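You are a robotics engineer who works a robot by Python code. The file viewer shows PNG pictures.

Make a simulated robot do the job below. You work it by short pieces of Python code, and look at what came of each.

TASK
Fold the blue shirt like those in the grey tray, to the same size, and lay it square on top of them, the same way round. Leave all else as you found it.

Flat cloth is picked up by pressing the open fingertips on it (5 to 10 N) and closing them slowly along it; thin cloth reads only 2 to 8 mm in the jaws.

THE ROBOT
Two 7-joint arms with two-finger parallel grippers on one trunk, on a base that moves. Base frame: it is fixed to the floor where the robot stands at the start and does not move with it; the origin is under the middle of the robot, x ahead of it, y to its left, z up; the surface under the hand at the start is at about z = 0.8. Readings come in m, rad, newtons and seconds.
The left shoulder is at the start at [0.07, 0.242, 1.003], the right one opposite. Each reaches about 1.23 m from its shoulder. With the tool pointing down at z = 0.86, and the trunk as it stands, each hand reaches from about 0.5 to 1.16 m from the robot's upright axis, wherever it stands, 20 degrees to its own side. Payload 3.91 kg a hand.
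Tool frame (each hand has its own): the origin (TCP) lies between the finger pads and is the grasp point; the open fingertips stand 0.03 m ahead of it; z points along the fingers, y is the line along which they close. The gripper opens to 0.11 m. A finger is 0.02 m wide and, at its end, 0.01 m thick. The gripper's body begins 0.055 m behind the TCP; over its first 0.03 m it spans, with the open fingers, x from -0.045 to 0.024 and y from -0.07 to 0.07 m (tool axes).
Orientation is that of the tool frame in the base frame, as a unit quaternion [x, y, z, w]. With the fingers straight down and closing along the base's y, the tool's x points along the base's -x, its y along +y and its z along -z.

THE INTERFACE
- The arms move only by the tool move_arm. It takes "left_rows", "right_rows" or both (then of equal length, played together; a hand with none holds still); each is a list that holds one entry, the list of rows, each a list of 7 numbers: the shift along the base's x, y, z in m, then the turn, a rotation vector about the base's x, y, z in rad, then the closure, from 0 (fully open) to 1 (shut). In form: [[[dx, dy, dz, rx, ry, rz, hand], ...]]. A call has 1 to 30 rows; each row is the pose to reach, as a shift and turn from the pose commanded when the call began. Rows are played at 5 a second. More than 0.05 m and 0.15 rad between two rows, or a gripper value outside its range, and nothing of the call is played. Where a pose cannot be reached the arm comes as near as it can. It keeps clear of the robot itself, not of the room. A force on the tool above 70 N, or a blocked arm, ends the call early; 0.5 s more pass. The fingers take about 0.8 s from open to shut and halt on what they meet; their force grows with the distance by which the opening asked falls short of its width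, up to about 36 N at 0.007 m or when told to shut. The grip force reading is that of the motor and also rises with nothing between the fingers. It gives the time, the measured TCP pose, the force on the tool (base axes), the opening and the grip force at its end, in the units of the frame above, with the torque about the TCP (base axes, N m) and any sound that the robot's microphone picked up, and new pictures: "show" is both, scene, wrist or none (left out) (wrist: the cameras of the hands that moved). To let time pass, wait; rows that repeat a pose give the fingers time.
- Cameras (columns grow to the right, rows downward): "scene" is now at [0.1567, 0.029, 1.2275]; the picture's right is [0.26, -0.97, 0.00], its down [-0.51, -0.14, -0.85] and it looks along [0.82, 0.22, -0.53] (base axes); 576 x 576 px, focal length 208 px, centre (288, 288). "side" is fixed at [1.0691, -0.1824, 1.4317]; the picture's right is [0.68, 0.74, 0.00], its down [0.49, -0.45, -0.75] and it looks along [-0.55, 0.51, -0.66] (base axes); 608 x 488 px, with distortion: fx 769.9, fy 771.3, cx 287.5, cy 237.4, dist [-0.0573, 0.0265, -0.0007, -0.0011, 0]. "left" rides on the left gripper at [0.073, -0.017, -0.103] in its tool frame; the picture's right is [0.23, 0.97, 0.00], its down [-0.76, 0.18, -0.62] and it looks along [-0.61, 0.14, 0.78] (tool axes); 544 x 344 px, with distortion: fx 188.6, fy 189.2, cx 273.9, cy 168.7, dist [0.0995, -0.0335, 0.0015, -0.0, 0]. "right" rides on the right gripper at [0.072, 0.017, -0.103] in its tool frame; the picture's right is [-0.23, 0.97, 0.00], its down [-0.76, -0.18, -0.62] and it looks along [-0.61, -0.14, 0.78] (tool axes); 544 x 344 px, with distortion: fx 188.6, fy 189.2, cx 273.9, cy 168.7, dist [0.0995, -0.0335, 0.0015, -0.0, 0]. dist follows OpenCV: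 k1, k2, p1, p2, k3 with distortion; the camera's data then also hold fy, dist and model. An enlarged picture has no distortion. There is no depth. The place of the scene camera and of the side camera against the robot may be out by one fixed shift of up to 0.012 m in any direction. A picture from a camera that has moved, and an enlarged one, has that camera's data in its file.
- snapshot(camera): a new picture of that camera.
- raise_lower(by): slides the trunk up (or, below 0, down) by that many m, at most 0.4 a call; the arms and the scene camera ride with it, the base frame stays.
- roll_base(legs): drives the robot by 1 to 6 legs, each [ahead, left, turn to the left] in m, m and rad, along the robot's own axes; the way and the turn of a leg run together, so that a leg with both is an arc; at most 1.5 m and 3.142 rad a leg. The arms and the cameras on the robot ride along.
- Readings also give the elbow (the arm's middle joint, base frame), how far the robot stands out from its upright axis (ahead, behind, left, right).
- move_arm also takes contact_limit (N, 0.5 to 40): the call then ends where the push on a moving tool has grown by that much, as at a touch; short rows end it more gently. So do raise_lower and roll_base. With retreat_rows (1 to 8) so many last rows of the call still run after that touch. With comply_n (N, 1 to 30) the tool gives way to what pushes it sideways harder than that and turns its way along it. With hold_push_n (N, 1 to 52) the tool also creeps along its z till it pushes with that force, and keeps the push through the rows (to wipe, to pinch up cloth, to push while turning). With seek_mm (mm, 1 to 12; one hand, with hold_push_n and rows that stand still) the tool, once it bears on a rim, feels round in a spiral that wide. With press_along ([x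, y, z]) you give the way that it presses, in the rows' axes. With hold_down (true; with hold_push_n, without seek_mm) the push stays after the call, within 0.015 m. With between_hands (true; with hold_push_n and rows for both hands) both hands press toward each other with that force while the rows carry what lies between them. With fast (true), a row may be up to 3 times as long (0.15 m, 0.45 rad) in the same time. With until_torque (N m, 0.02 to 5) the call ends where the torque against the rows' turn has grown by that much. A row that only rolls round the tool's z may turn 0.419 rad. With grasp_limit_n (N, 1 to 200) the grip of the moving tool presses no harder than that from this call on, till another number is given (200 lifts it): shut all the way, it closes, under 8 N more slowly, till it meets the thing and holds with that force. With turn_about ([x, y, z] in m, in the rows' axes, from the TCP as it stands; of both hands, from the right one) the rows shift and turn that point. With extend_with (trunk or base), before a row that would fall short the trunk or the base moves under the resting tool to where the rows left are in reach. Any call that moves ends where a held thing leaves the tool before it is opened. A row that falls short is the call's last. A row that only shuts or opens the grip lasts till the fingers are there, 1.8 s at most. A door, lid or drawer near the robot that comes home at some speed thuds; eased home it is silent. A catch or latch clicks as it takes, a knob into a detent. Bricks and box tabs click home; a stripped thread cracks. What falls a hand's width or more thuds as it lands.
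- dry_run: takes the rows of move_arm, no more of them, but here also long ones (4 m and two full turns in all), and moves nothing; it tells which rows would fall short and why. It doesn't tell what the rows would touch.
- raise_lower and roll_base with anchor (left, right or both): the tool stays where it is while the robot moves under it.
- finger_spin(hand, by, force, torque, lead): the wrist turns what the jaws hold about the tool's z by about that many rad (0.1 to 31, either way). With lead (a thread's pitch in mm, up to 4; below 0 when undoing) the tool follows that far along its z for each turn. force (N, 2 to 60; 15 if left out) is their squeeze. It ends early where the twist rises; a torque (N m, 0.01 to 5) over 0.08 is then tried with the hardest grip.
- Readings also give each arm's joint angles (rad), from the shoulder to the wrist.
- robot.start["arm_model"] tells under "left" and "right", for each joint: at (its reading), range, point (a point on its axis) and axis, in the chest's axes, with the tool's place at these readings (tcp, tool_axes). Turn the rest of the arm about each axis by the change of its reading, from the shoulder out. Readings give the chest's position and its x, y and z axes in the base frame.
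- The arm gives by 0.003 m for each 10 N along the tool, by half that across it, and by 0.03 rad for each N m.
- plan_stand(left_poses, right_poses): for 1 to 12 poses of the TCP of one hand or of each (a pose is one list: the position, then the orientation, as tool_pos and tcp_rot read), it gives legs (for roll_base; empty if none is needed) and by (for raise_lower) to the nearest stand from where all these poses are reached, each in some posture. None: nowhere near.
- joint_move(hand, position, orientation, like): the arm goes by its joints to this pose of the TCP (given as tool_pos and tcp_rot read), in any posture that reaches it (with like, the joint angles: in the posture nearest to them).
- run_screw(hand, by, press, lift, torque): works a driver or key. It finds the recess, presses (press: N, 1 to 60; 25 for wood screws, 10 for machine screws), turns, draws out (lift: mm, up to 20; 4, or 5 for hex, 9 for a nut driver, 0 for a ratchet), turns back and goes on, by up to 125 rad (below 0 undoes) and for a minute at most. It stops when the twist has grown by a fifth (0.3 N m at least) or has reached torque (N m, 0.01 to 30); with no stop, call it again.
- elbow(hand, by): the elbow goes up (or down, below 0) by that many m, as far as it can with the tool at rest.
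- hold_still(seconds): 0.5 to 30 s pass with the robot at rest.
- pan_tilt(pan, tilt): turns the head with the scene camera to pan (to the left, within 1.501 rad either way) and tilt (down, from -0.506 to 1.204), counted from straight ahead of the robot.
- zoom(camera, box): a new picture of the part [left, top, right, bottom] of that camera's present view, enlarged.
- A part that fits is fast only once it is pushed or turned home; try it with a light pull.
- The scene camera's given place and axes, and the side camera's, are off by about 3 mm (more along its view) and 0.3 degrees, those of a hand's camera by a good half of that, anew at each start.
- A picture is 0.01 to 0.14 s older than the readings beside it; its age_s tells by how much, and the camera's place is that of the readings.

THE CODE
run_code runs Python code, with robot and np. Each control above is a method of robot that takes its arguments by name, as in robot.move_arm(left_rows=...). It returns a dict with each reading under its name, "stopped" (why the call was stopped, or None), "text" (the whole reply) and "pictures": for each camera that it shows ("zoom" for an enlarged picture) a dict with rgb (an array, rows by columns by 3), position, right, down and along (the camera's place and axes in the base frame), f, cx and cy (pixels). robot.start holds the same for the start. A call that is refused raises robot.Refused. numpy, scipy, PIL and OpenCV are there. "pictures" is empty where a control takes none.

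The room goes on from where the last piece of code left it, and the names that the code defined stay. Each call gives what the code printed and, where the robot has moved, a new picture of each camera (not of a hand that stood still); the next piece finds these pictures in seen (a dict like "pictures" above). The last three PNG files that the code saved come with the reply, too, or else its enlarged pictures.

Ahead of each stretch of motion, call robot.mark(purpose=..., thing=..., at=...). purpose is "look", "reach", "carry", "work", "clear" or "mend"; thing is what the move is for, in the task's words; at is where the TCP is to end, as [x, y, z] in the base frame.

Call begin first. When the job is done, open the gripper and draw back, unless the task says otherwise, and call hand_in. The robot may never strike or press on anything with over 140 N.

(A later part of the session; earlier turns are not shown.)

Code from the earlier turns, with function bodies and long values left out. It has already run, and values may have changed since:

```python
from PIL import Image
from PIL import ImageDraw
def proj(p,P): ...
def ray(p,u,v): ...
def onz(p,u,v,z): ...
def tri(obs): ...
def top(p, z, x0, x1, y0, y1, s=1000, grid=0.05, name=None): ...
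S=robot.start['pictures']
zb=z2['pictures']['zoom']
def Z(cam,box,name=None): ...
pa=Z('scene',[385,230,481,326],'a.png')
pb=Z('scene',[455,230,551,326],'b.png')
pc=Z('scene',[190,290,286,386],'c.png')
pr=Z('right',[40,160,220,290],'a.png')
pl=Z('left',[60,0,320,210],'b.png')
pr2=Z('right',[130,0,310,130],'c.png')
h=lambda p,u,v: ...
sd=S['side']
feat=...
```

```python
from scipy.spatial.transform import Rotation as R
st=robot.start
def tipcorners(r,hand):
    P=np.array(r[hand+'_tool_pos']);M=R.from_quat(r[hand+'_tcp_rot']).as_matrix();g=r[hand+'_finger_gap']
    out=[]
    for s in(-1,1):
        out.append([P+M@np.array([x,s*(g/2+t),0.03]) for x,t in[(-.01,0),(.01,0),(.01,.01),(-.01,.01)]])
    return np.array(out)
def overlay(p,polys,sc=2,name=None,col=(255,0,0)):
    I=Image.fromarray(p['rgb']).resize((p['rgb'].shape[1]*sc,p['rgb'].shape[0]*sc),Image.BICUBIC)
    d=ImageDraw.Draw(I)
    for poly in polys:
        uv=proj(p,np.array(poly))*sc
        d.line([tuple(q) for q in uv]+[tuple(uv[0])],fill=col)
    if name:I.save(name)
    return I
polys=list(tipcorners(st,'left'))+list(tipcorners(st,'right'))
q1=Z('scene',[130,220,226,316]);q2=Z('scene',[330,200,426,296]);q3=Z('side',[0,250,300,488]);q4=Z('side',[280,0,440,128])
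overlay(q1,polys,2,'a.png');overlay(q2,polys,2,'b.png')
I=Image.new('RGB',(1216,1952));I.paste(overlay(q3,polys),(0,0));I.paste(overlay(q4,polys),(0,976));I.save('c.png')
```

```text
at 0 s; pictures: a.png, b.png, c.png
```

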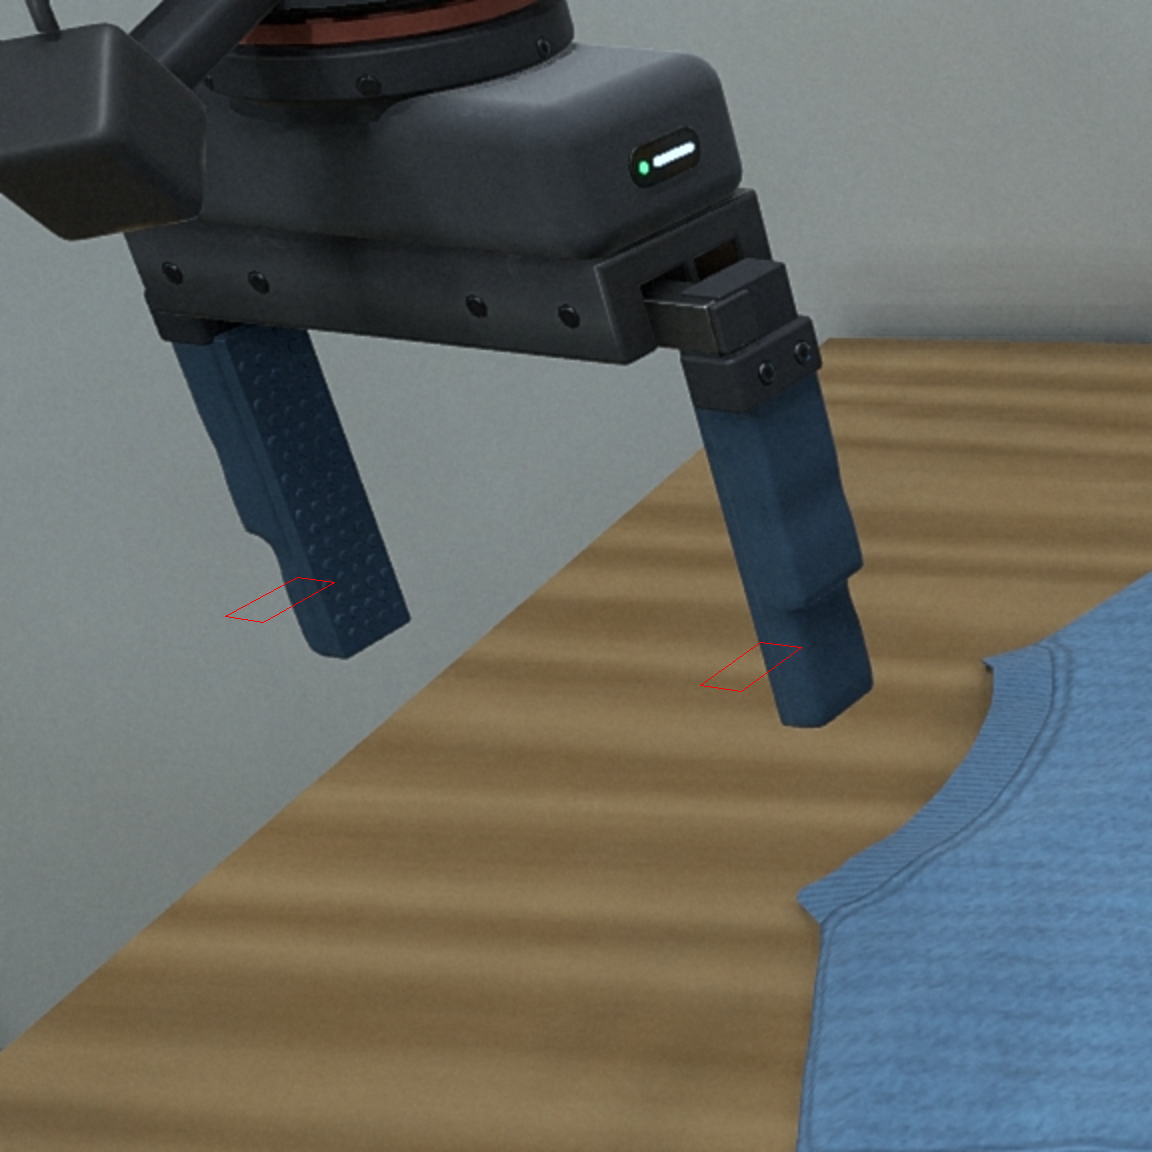

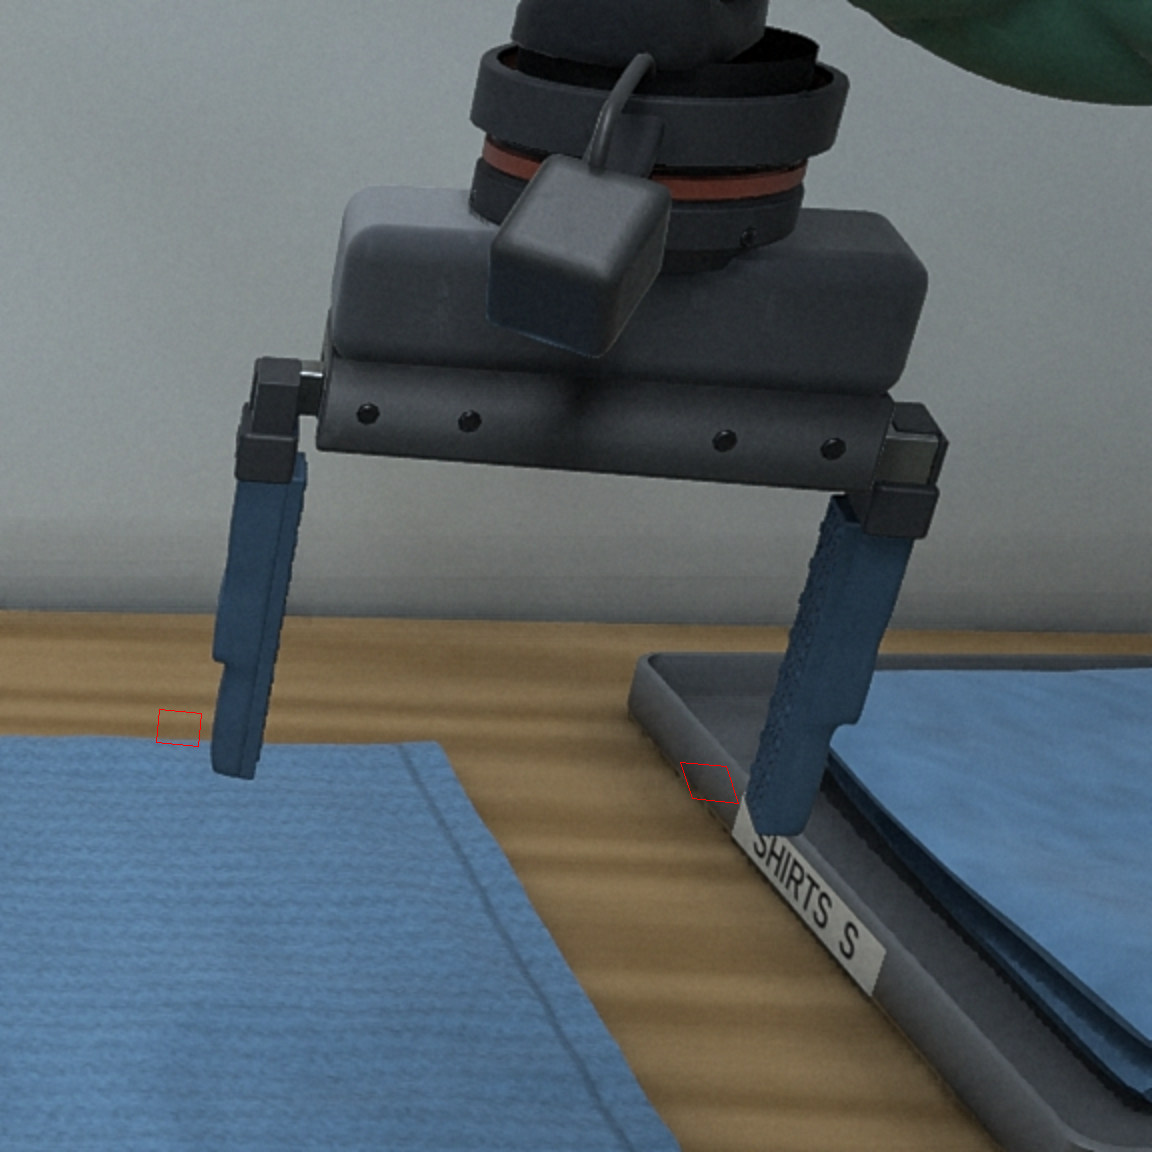

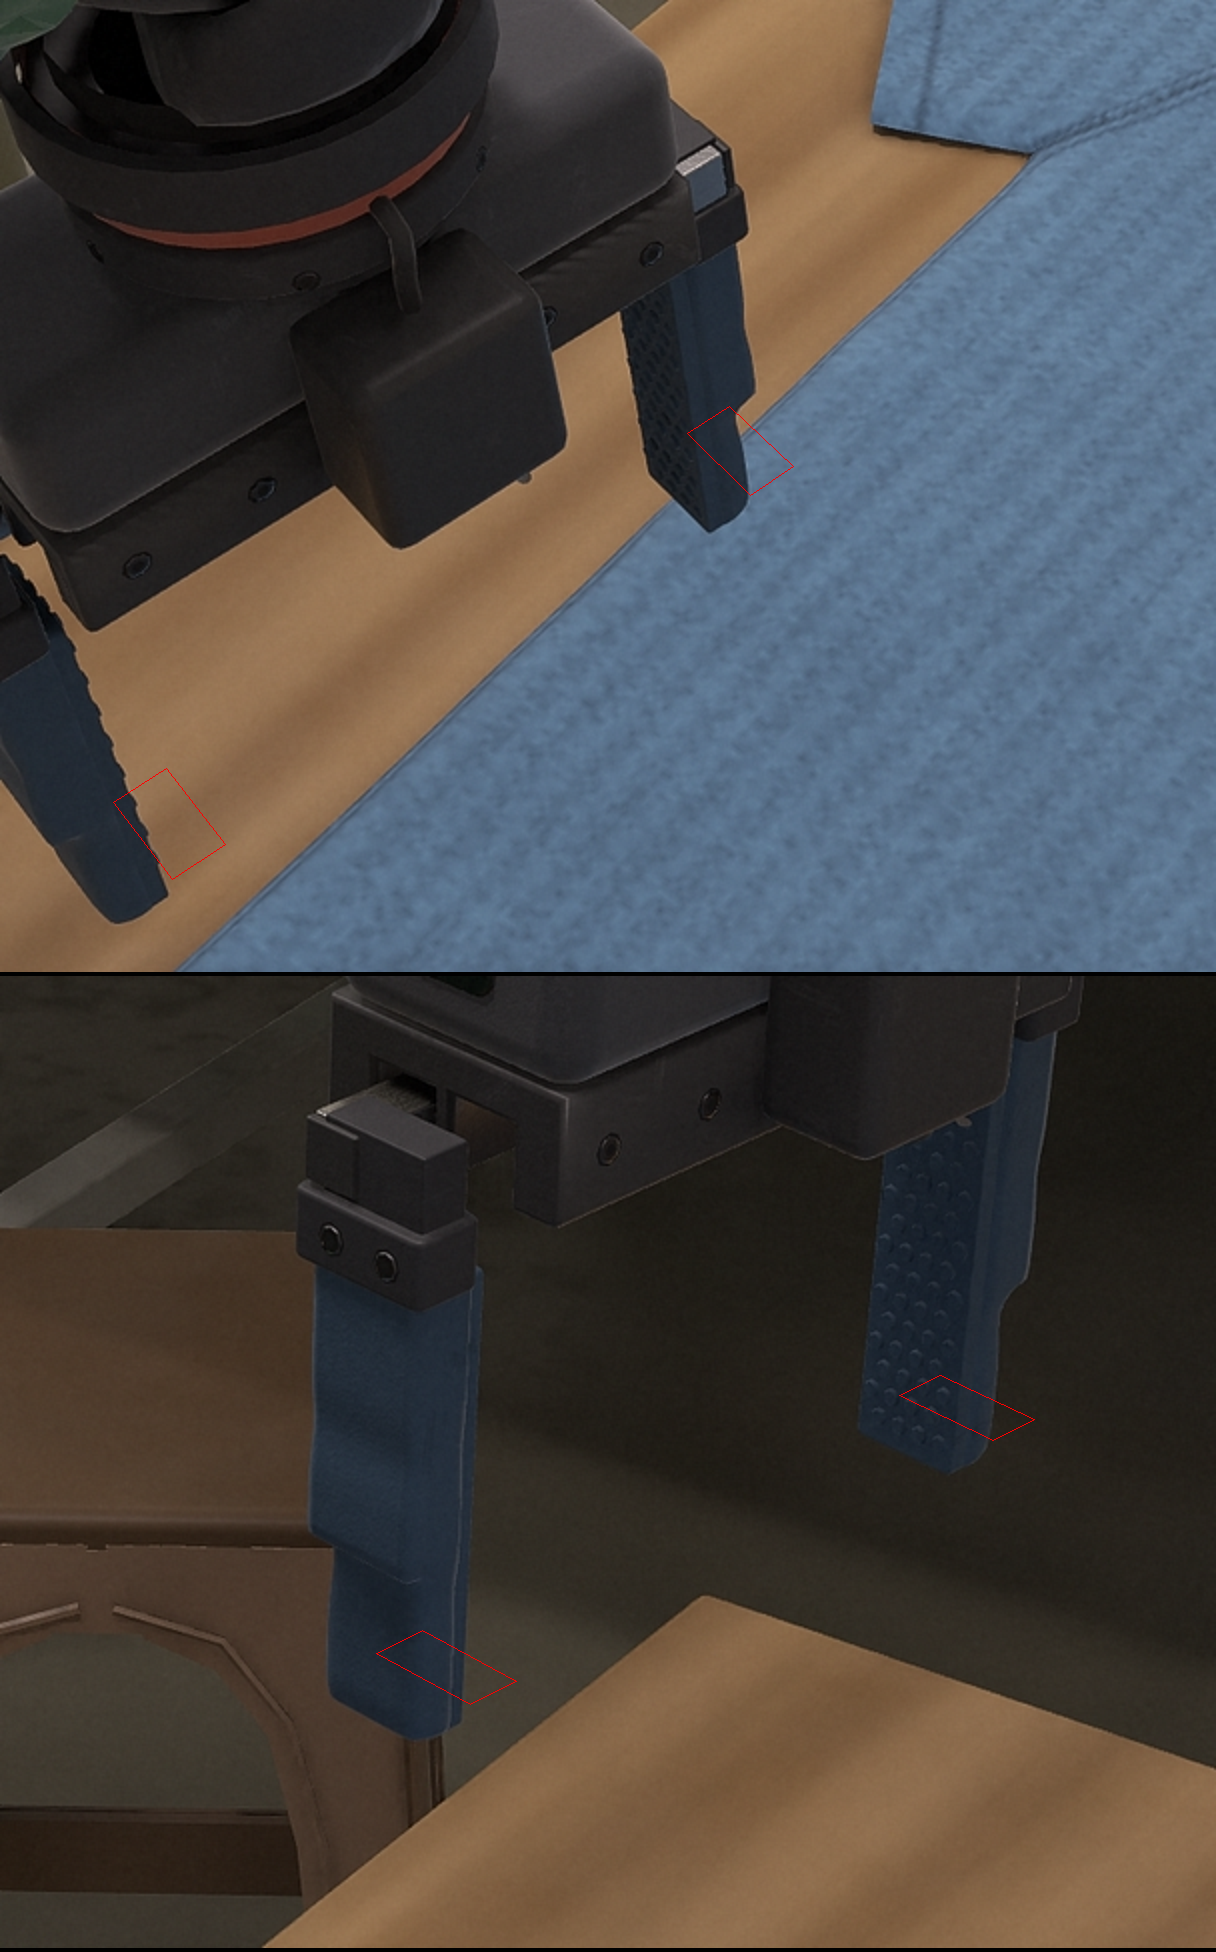

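```python
from scipy.optimize import least_squares
def tp(r,hand,s,x): # inner fingertip corner; s finger side (tool y), x tool x
    P=np.array(r[hand+'_tool_pos']);M=R.from_quat(r[hand+'_tcp_rot']).as_matrix();g=r[hand+'_finger_gap']
    return P+M@np.array([x,s*g/2,0.03])
known=[('scene',h(q1,347,659),tp(st,'left',1,.01)),('scene',h(q1,411,620),tp(st,'left',1,-.01)),('scene',h(q1,782,725),tp(st,'left',-1,.01)),
('scene',h(q2,254,779),tp(st,'right',1,.01)),('scene',h(q2,758,834),tp(st,'right',-1,.01)),('scene',h(q2,745,797),tp(st,'right',-1,-.01)),
('side',h(q3,709,532),tp(st,'right',1,-.01)),('side',h(q3,649,473),tp(st,'right',1,.01)),('side',h(q3,168,895),tp(st,'right',-1,-.01)),
('side',h(q4,949,497),tp(st,'left',1,-.01)),('side',h(q4,858,454),tp(st,'left',1,.01)),('side',h(q4,461,747),tp(st,'left',-1,-.01))]
camn={'armpit':['scene','left','side'],'sleeve_low':['scene','left','side'],'shoulder':['scene','left','side'],'collar':['scene','left','side'],
'hem':['scene','right'],'pile_top_collar':['scene','right'],'pile_low_collar':['scene','right'],'tray_corner':['scene','right']}
cams=['scene','side','left','right']
def corr(p,c):
    q=dict(p); M=np.stack([p['right'],p['down'],p['along']],1)
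    M2=M@R.from_rotvec(c[3:6]).as_matrix()
    q['right'],q['down'],q['along']=M2.T
    q['position']=p['position']+M@c[:3]+c[6:9]
    return q
fk=list(feat)
def unpack(x):
    sh=x[:3];C={}
    for i,c in enumerate(cams): C[c]=np.r_[x[3+6*i:9+6*i],sh if i<2 else np.zeros(3)]
    return C,x[27:].reshape(-1,3)
def res(x):
    C,X=unpack(x);r=list(x[:3]/0.007)
    for i,c in enumerate(cams):
        k=1 if i<2 else .6
        r+=list(C[c][:3]/(np.array([.002,.002,.003])*k))+list(C[c][3:6]/(0.0035*k))
    for c,(p,u,v),P in known:
        dist=np.linalg.norm(P-p['position'])
        r+=list((proj(corr(p,C[c]),P)-[u,v])/p['f']*dist/0.001)
    for k,P in zip(fk,X):
        for c,(p,u,v) in zip(camn[k],feat[k]):
            dist=np.linalg.norm(P-p['position'])
            r+=list((proj(corr(p,C[c]),P)-[u,v])/p['f']*dist/0.001)
    r+=list((X[:5,2]-X[:5,2].mean())/0.002)
    return np.array(r)
x0=np.r_[np.zeros(27),np.concatenate([tri(feat[k])[0] for k in fk])]
sol=least_squares(res,x0,x_scale=0.001)
CC,X=unpack(sol.x)
print(sol.cost,np.abs(sol.fun).max());print(CC)
for k,P in zip(fk,X):print(k,P)
```

```text
19.8237898095275 2.172745669963779
{'scene': array([-0.0005, -0.0014, -0.0022,  0.0012, -0.0076,  0.001 ,  0.0002,  0.0102,  0.0049]), 'side': array([ 0.0004,  0.0009,  0.0022, -0.0006, -0.0007,  0.0012,  0.0002,  0.0102,  0.0049]), 'left': array([ 0.0016, -0.0008, -0.0003,  0.0004,  0.0012,  0.0019,  0.    ,  0.    ,  0.    ]), 'right': array([ 0.0011,  0.0011, -0.0011, -0.003 , -0.0011, -0.0011,  0.    ,  0.    ,  0.    ])}
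armpit [0.5797 0.2262 0.8019]
sleeve_low [0.5397 0.1979 0.8025]
shoulder [0.5723 0.4587 0.8009]
collar [0.6921 0.5436 0.8025]
hem [ 0.6655 -0.1782  0.8037]
pile_top_collar [ 1.0045 -0.5865  0.8349]
pile_low_collar [ 0.9921 -0.5876  0.8156]
tray_corner [ 0.9717 -0.6784  0.8235]
at 0 s; pictures: none, as the robot has not moved
```

```python
def cs(p,c='scene'): return corr(p,CC[c])
def ZC(cam,box,name=None): return cs(Z(cam,box,name),cam)
ZT=0.803
pts={'hem_near':(cs(zb),549,349),'hem_far':(cs(q2),440/2,742/2),'sleeveN_tip':(cs(pc),244/2,909/2),'sleeveN_low':(cs(pc),955/2,625/2),'armN':(cs(pc),906/2,489/2),'shN':(cs(pc),73/2,350/2),'colN':(cs(pc),77/2,58/2),'colF':(cs(q1),983/2,661/2)}
for k,o in pts.items(): print(k,onz(*o,ZT))
print('pile')
for k,o,z in [('fold_near_top',h(cs(pa),507,688),0.826),('fold_near_low',h(cs(pa),487,735),0.810),('collar_near',h(cs(pb),707,668),0.835),('hem_near',h(cs(pb),652,690),0.826),('hem_near_low',h(cs(pb),646,770),0.808),('far_sh',h(cs(pa),925,313),0.835),('far_edge',h(cs(pa),230,310),0.835),('col_near',h(cs(pb),623,606),0.835),('col_far',h(cs(pb),277,410),0.835),('near_edge',h(cs(pa),700,668),0.835),('fold_e',h(cs(pa),170,385),0.83),
  ('trayNL',h(cs(pa),420,785),0.824),('trayNR',h(cs(pb),1140,800),0.824),('trayFL',h(cs(q2),645,655),0.824),('trayFR',h(cs(pb),235,303),0.824)]:
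    print(k,onz(*o,z))
q5=ZC('scene',[215,215,311,311],'a.png')
```

```text
hem_near [ 0.6662 -0.1778  0.803 ]
hem_far [ 1.1592 -0.0846  0.803 ]
sleeveN_tip [0.4276 0.3134 0.803 ]
sleeveN_low [0.5388 0.1987 0.803 ]
armN [0.578  0.2254 0.803 ]
shN [0.5703 0.4568 0.803 ]
colN [0.6913 0.5427 0.803 ]
colF [0.844  0.5742 0.803 ]
pile
fold_near_top [ 0.9273 -0.2846  0.826 ]
fold_near_low [ 0.9249 -0.2833  0.81  ]
collar_near [ 1.0042 -0.5863  0.835 ]
hem_near [ 1.0033 -0.576   0.826 ]
hem_near_low [ 0.9846 -0.5734  0.808 ]
far_sh [ 1.2684 -0.5178  0.835 ]
far_edge [ 1.2021 -0.2522  0.835 ]
col_near [ 1.0431 -0.5842  0.835 ]
col_far [ 1.1836 -0.5481  0.835 ]
near_edge [ 0.9383 -0.3376  0.835 ]
fold_e [ 1.1312 -0.22    0.83  ]
trayNL [ 0.8645 -0.2464  0.824 ]
trayNR [ 0.9711 -0.6778  0.824 ]
trayFL [ 1.2222 -0.1649  0.824 ]
trayFR [ 1.3264 -0.5968  0.824 ]
at 0 s; pictures: a.png
```

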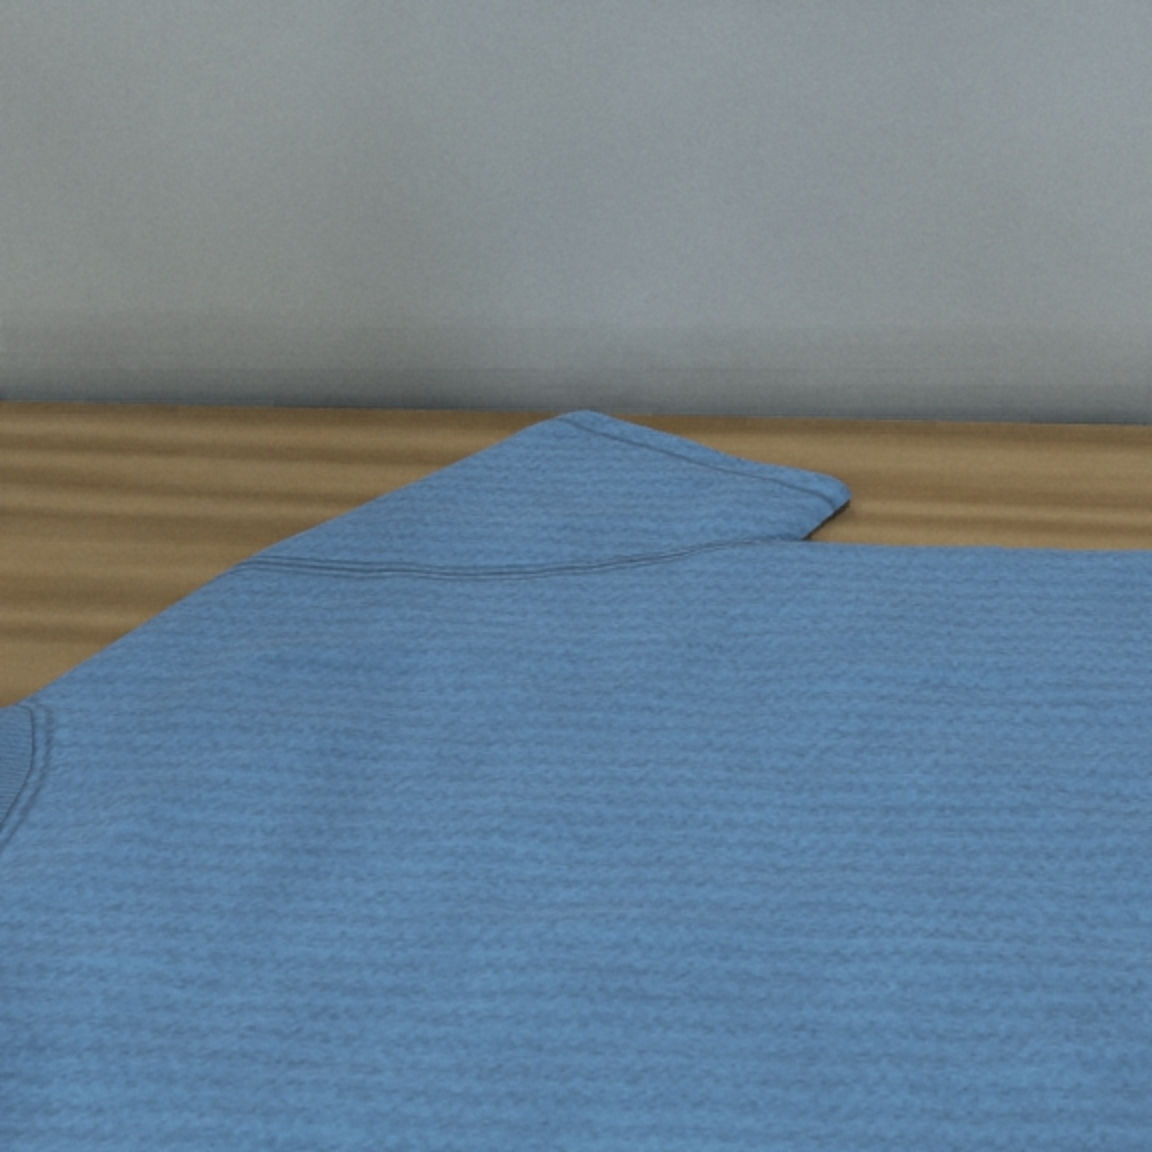

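```python
sc0=cs(S['scene'])
top(sc0,0.0,-0.1,1.7,-1.1,1.3,s=450,grid=0.2,name='a.png')
top(sc0,0.8,0.2,1.5,-1.0,1.0,s=550,grid=0.1,name='b.png')
q6=ZC('scene',[400,350,576,576],'c.png')
r=robot.dry_run(left_rows=[[[ -0.07,-0.12,-0.17,0,0,0.2,0.6]]],right_rows=[[[-0.06,-0.11,-0.17,0,0,0.2,0.6]]])
print(r)
```

```text
{'stopped': None, 'text': 'every row is in reach', 'every row is in reach': '', 'pictures': {}}
at 0 s; pictures: scene, side, a.png, b.png, c.png
```

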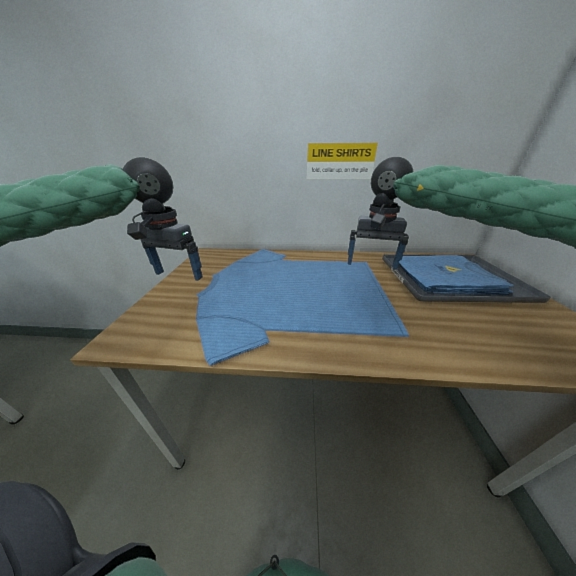

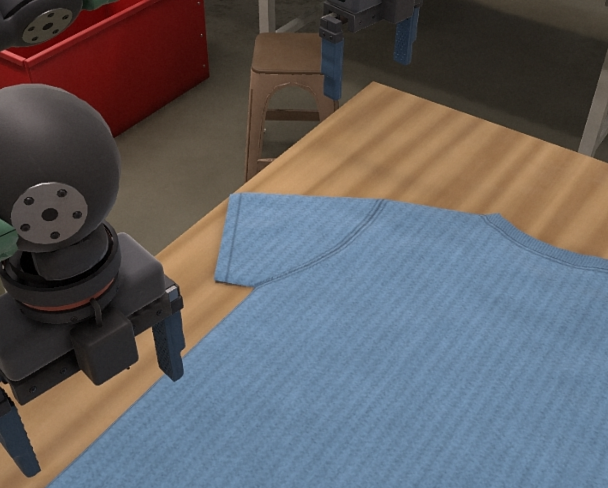

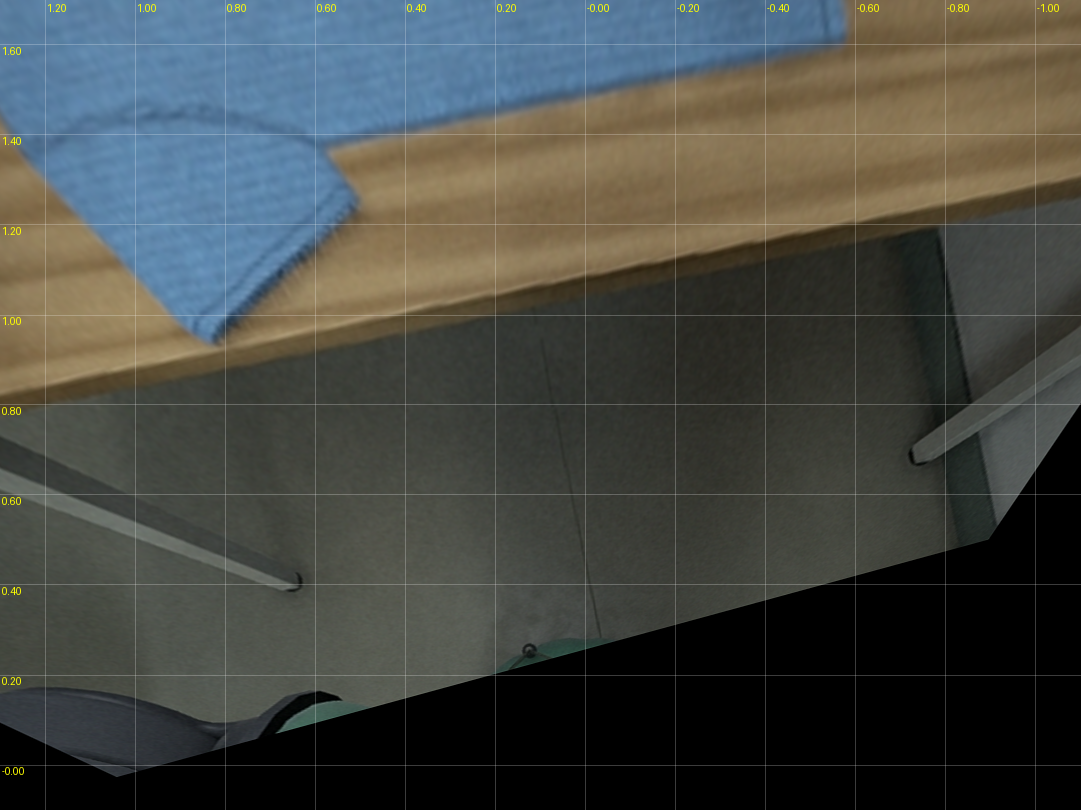

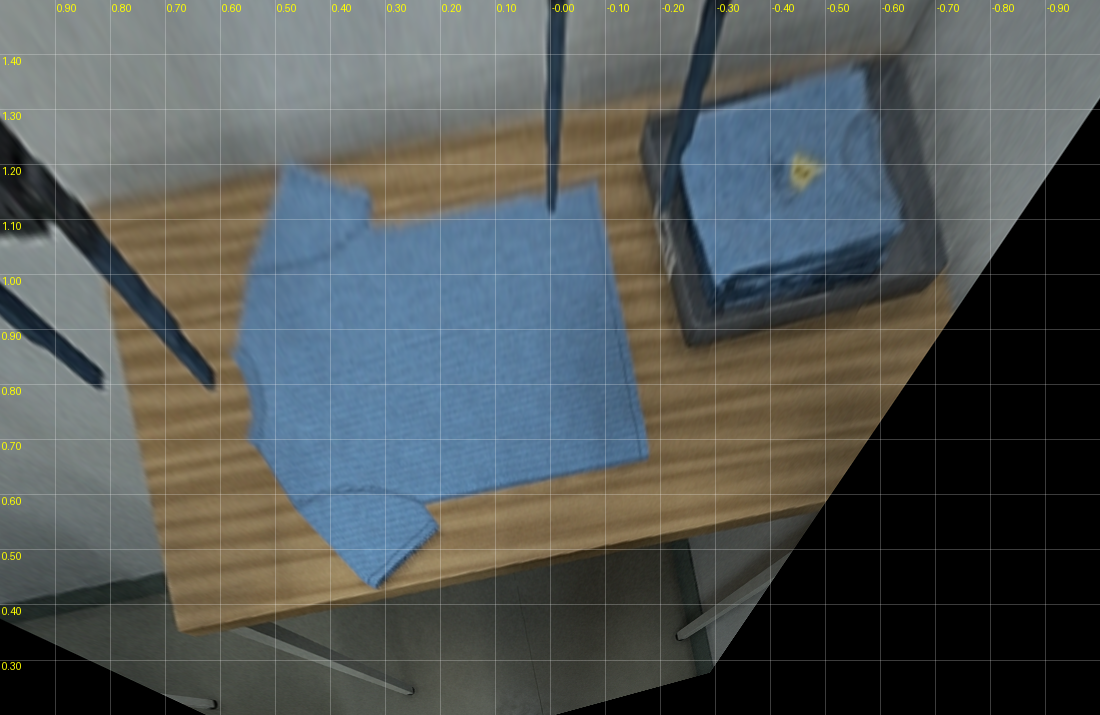

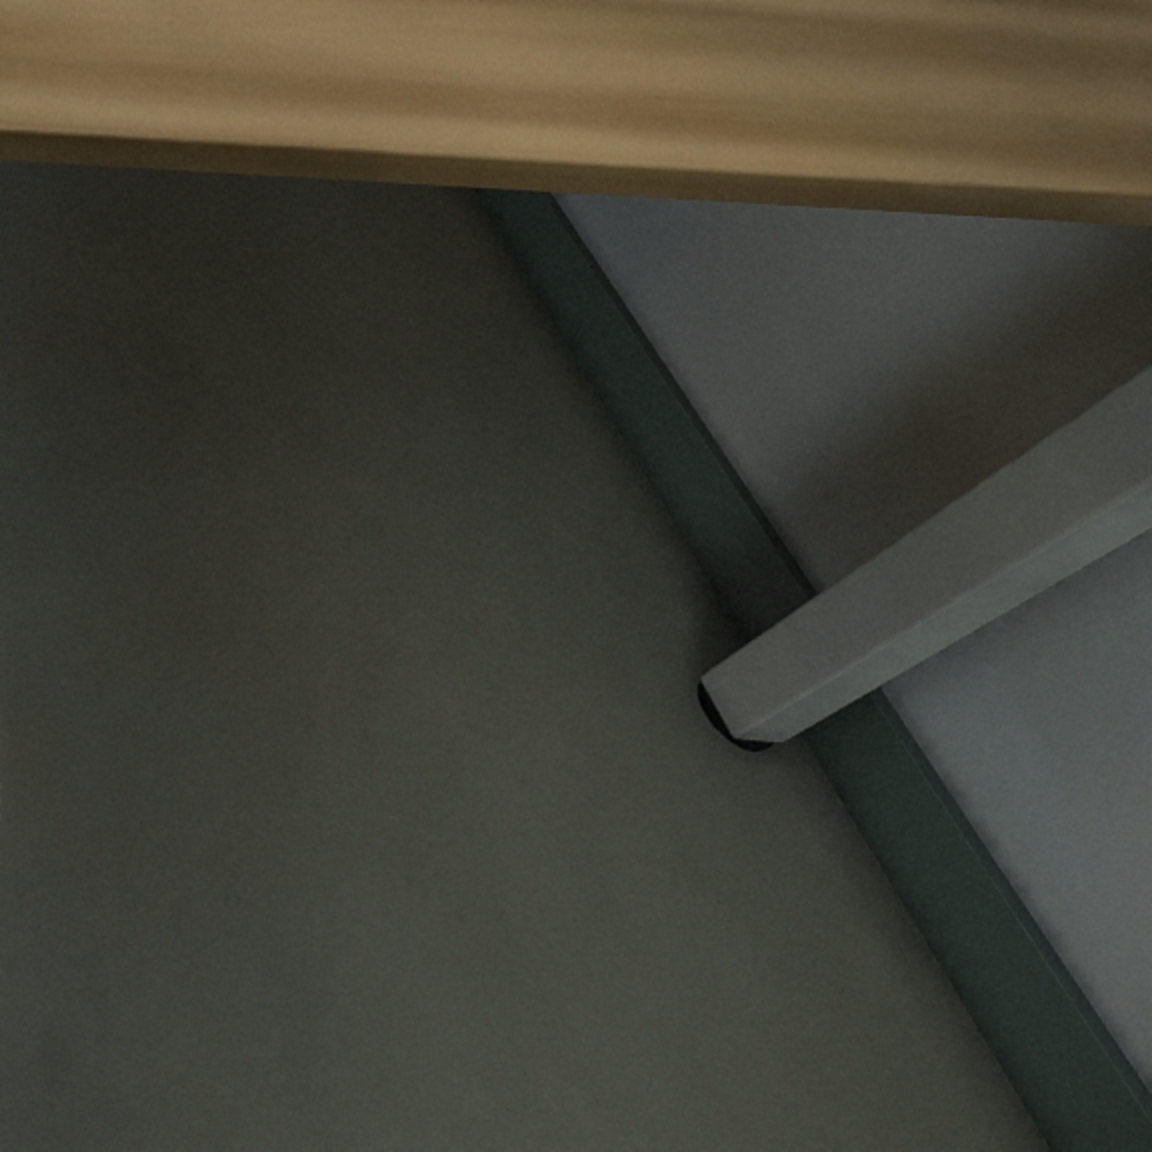

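```python
AM=robot.start['arm_model']
def fk_(hand,q):
    m=AM[hand];Rm=np.eye(3);t=np.zeros(3);pts=[];axs=[]
    for i in range(7):
        p=np.array(m['point'][i]);a=np.array(m['axis'][i]);a=a/np.linalg.norm(a)
        pts.append(Rm@p+t);axs.append(Rm@a)
        Ri=R.from_rotvec(a*(q[i]-m['at'][i])).as_matrix()
        t=Rm@(p-Ri@p)+t;Rm=Rm@Ri
    return Rm@np.array(m['tcp'])+t,Rm@np.array(m['tool_axes']).T,np.array(pts),np.array(axs)
def ik_(hand,P,M,stand,q0):
    # stand=(x,y,heading,chest z)
    Rb=R.from_euler('z',stand[2]).as_matrix();o=np.array([stand[0],stand[1],stand[3]])
    Pc=Rb.T@(P-o);Mc=Rb.T@M;q=np.array(q0,float);rg=np.array(AM[hand]['range'])
    for it in range(150):
        p,m,pts,ax=fk_(hand,q)
        e=np.r_[Pc-p,0.3*R.from_matrix(Mc@m.T).as_rotvec()]
        if np.linalg.norm(e)<2e-4:break
        J=np.vstack([np.cross(ax,p-pts).T,0.3*ax.T])
        w=np.ones(7)
        for _ in range(2):
            Jw=J*w;dq=w*(Jw.T@np.linalg.solve(Jw@Jw.T+1e-4*np.eye(6),e))
            hit=((q<=rg[:,0]+0.051)&(dq<0))|((q>=rg[:,1]-0.051)&(dq>0))
            if not hit.any():break
            w[hit]=0
        dq*=min(1,0.2/np.abs(dq).max());q=np.clip(q+dq,rg[:,0]+.05,rg[:,1]-.05)
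    return q,np.linalg.norm(e),(Rb@pts.T).T+o
TH=np.radians(11.7);EA=np.array([np.cos(TH),np.sin(TH),0]);EB=np.array([-np.sin(TH),np.cos(TH),0]);EZ=np.array([0,0,1.])
O=np.array([0.9127,-0.1312,0])
def W(a,b,z): return O+a*EA+b*EB+z*EZ
def AB(P): d=np.asarray(P)-O; return np.array([d@EA,d@EB,d[2]])
def ORI(yaw=0,la=0,lb=0):
    # yaw deg from 'closing along b'; la, lb: hand leans (deg) toward +a / +b
    return (R.from_rotvec(EB*np.radians(la)-EA*np.radians(lb))*R.from_euler('z',TH+np.radians(yaw))*R.from_quat([0,1,0,0])).as_matrix()
for k,o in pts.items(): print(k,AB(onz(*o,ZT)))
for k,o,z in [('sleeveF_tip',h(q5,590,412),0.805),('sleeveF_low',h(q5,851,498),0.805),('armF',h(q5,805,540),ZT),('shF',h(q5,243,562),ZT),('tablefar',h(q5,300,406),0.8),('tablefar2',h(q5,1100,423),0.8)]: print(k,AB(onz(*o,z)))
for k,P in [('tableNL',[.345,.678,.8]),('rwall',[.5,-.83,0]),('rwall2',[1.18,-.70,0]),('robot',[0,0,0]),('pileNL',[.9273,-.2846,.826]),('pileNR',[1.004,-.586,.835]),('pileFR',[1.268,-.518,.835]),('trayNL',[.8645,-.2464,.824]),('trayFR',[1.3264,-.5968,.824])]: print(k,AB(P))
q7=ZC('scene',[0,280,96,376],'a.png')
```

```text
hem_near [-0.2508  0.0043  0.803 ]
hem_far [ 0.2508 -0.0043  0.803 ]
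sleeveN_tip [-0.3849  0.5337  0.803 ]
sleeveN_low [-0.2992  0.3989  0.803 ]
armN [-0.2554  0.4171  0.803 ]
shN [-0.216   0.6452  0.803 ]
colN [-0.0801  0.7048  0.803 ]
colF [0.0758 0.7047 0.803 ]
sleeveF_tip [0.3847 0.5235 0.805 ]
sleeveF_low [0.2911 0.3952 0.805 ]
armF [0.2509 0.4117 0.803 ]
shF [0.217  0.6407 0.803 ]
tablefar [0.3981 0.6645 0.8   ]
tablefar2 [0.3957 0.2867 0.8   ]
tableNL [-0.3918  0.9075  0.8   ]
rwall [-0.5458 -0.6006  0.    ]
rwall2 [ 0.1464 -0.6112  0.    ]
robot [-0.8671  0.3136  0.    ]
pileNL [-0.0168 -0.1532  0.826 ]
pileNR [-0.0028 -0.4639  0.835 ]
pileFR [ 0.2695 -0.4508  0.835 ]
trayNL [-0.0706 -0.103   0.824 ]
trayFR [ 0.3107 -0.5398  0.824 ]
at 0 s; pictures: a.png
```

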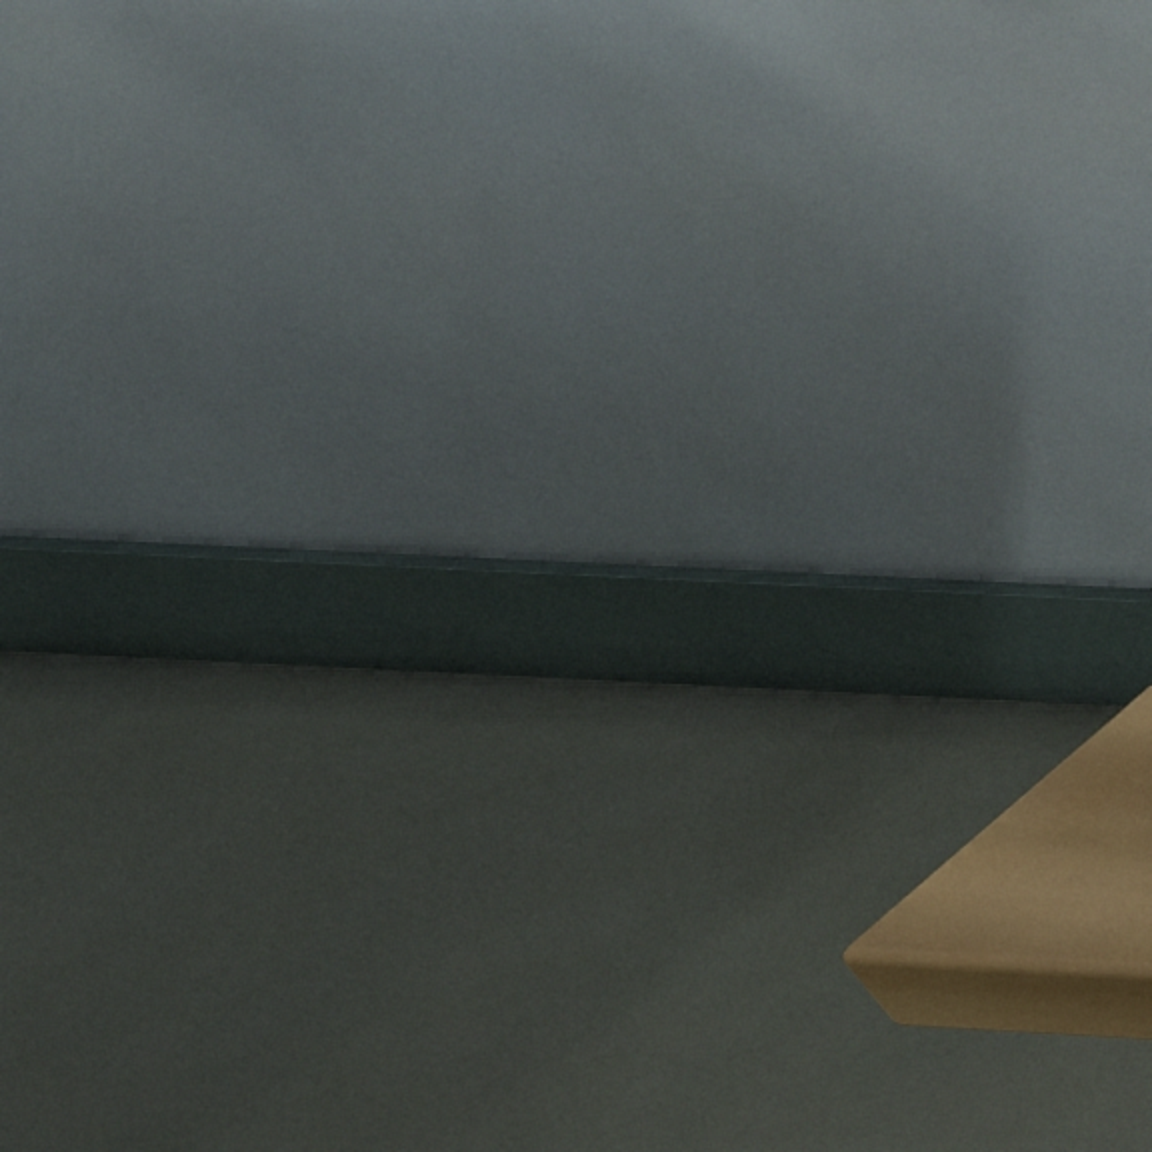

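```python
print(AB(onz(*h(q7,100,655),0)),AB(onz(*h(q7,1100,705),0)),AB(onz(*h(q7,845,957),0.8)))
robot.mark(purpose='look',thing='shirts in the grey tray',at=[0.738,-0.048,1.255])
r=robot.raise_lower(by=0.25);print(r['text'])
last=r
pa2=ZC('scene',[385,280,481,376],'a.png');pb2=ZC('scene',[435,280,531,376],'b.png')
```

```text
[0.4157 2.729  0.    ] [0.411  1.9914 0.    ] [-0.3859  0.9001  0.8   ]
time: 3.6
left_tool_pos: [0.5433, 0.4409, 1.2546]
left_tcp_rot: [0.0, 1.0, -0.001, -0.001]
left_ft_force: [-0.1, 0.1, 0.2]
left_wrist_torque: [-0.02, -0.02, -0.01]
left_finger_gap: 0.11
left_finger_force: 0.0
left_joint angles: [2.505, 1.372, -2.15, 2.201, 1.902, -1.745, 0.806]
left_elbow: [0.168, 0.766, 1.351]
right_tool_pos: [0.7385, -0.0477, 1.2532]
right_tcp_rot: [0.0, 1.0, -0.001, -0.002]
right_ft_force: [0.1, 0.0, -0.1]
right_wrist_torque: [0.0, 0.01, 0.0]
right_finger_gap: 0.11
right_finger_force: 0.0
right_joint angles: [1.813, 0.572, -1.508, 1.782, -1.333, 1.714, -1.909]
right_elbow: [0.53, -0.504, 1.369]
trunk travel left (down, up): [-0.698, 0.242]
robot x, y, heading: [0.0031, -0.002, 0.004]
stands out: [0.8, 0.27, 0.86, 0.58]
chest position: [0.0104, 0.0033, 1.2514]
chest axes: [[1.0, -0.0001, -0.0083], [0.0001, 1.0, -0.0027], [0.0083, 0.0026, 1.0]]
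head pan, tilt: [0.26, 0.548]
at 4 s; pictures: scene, right, left, side, a.png, b.png
```

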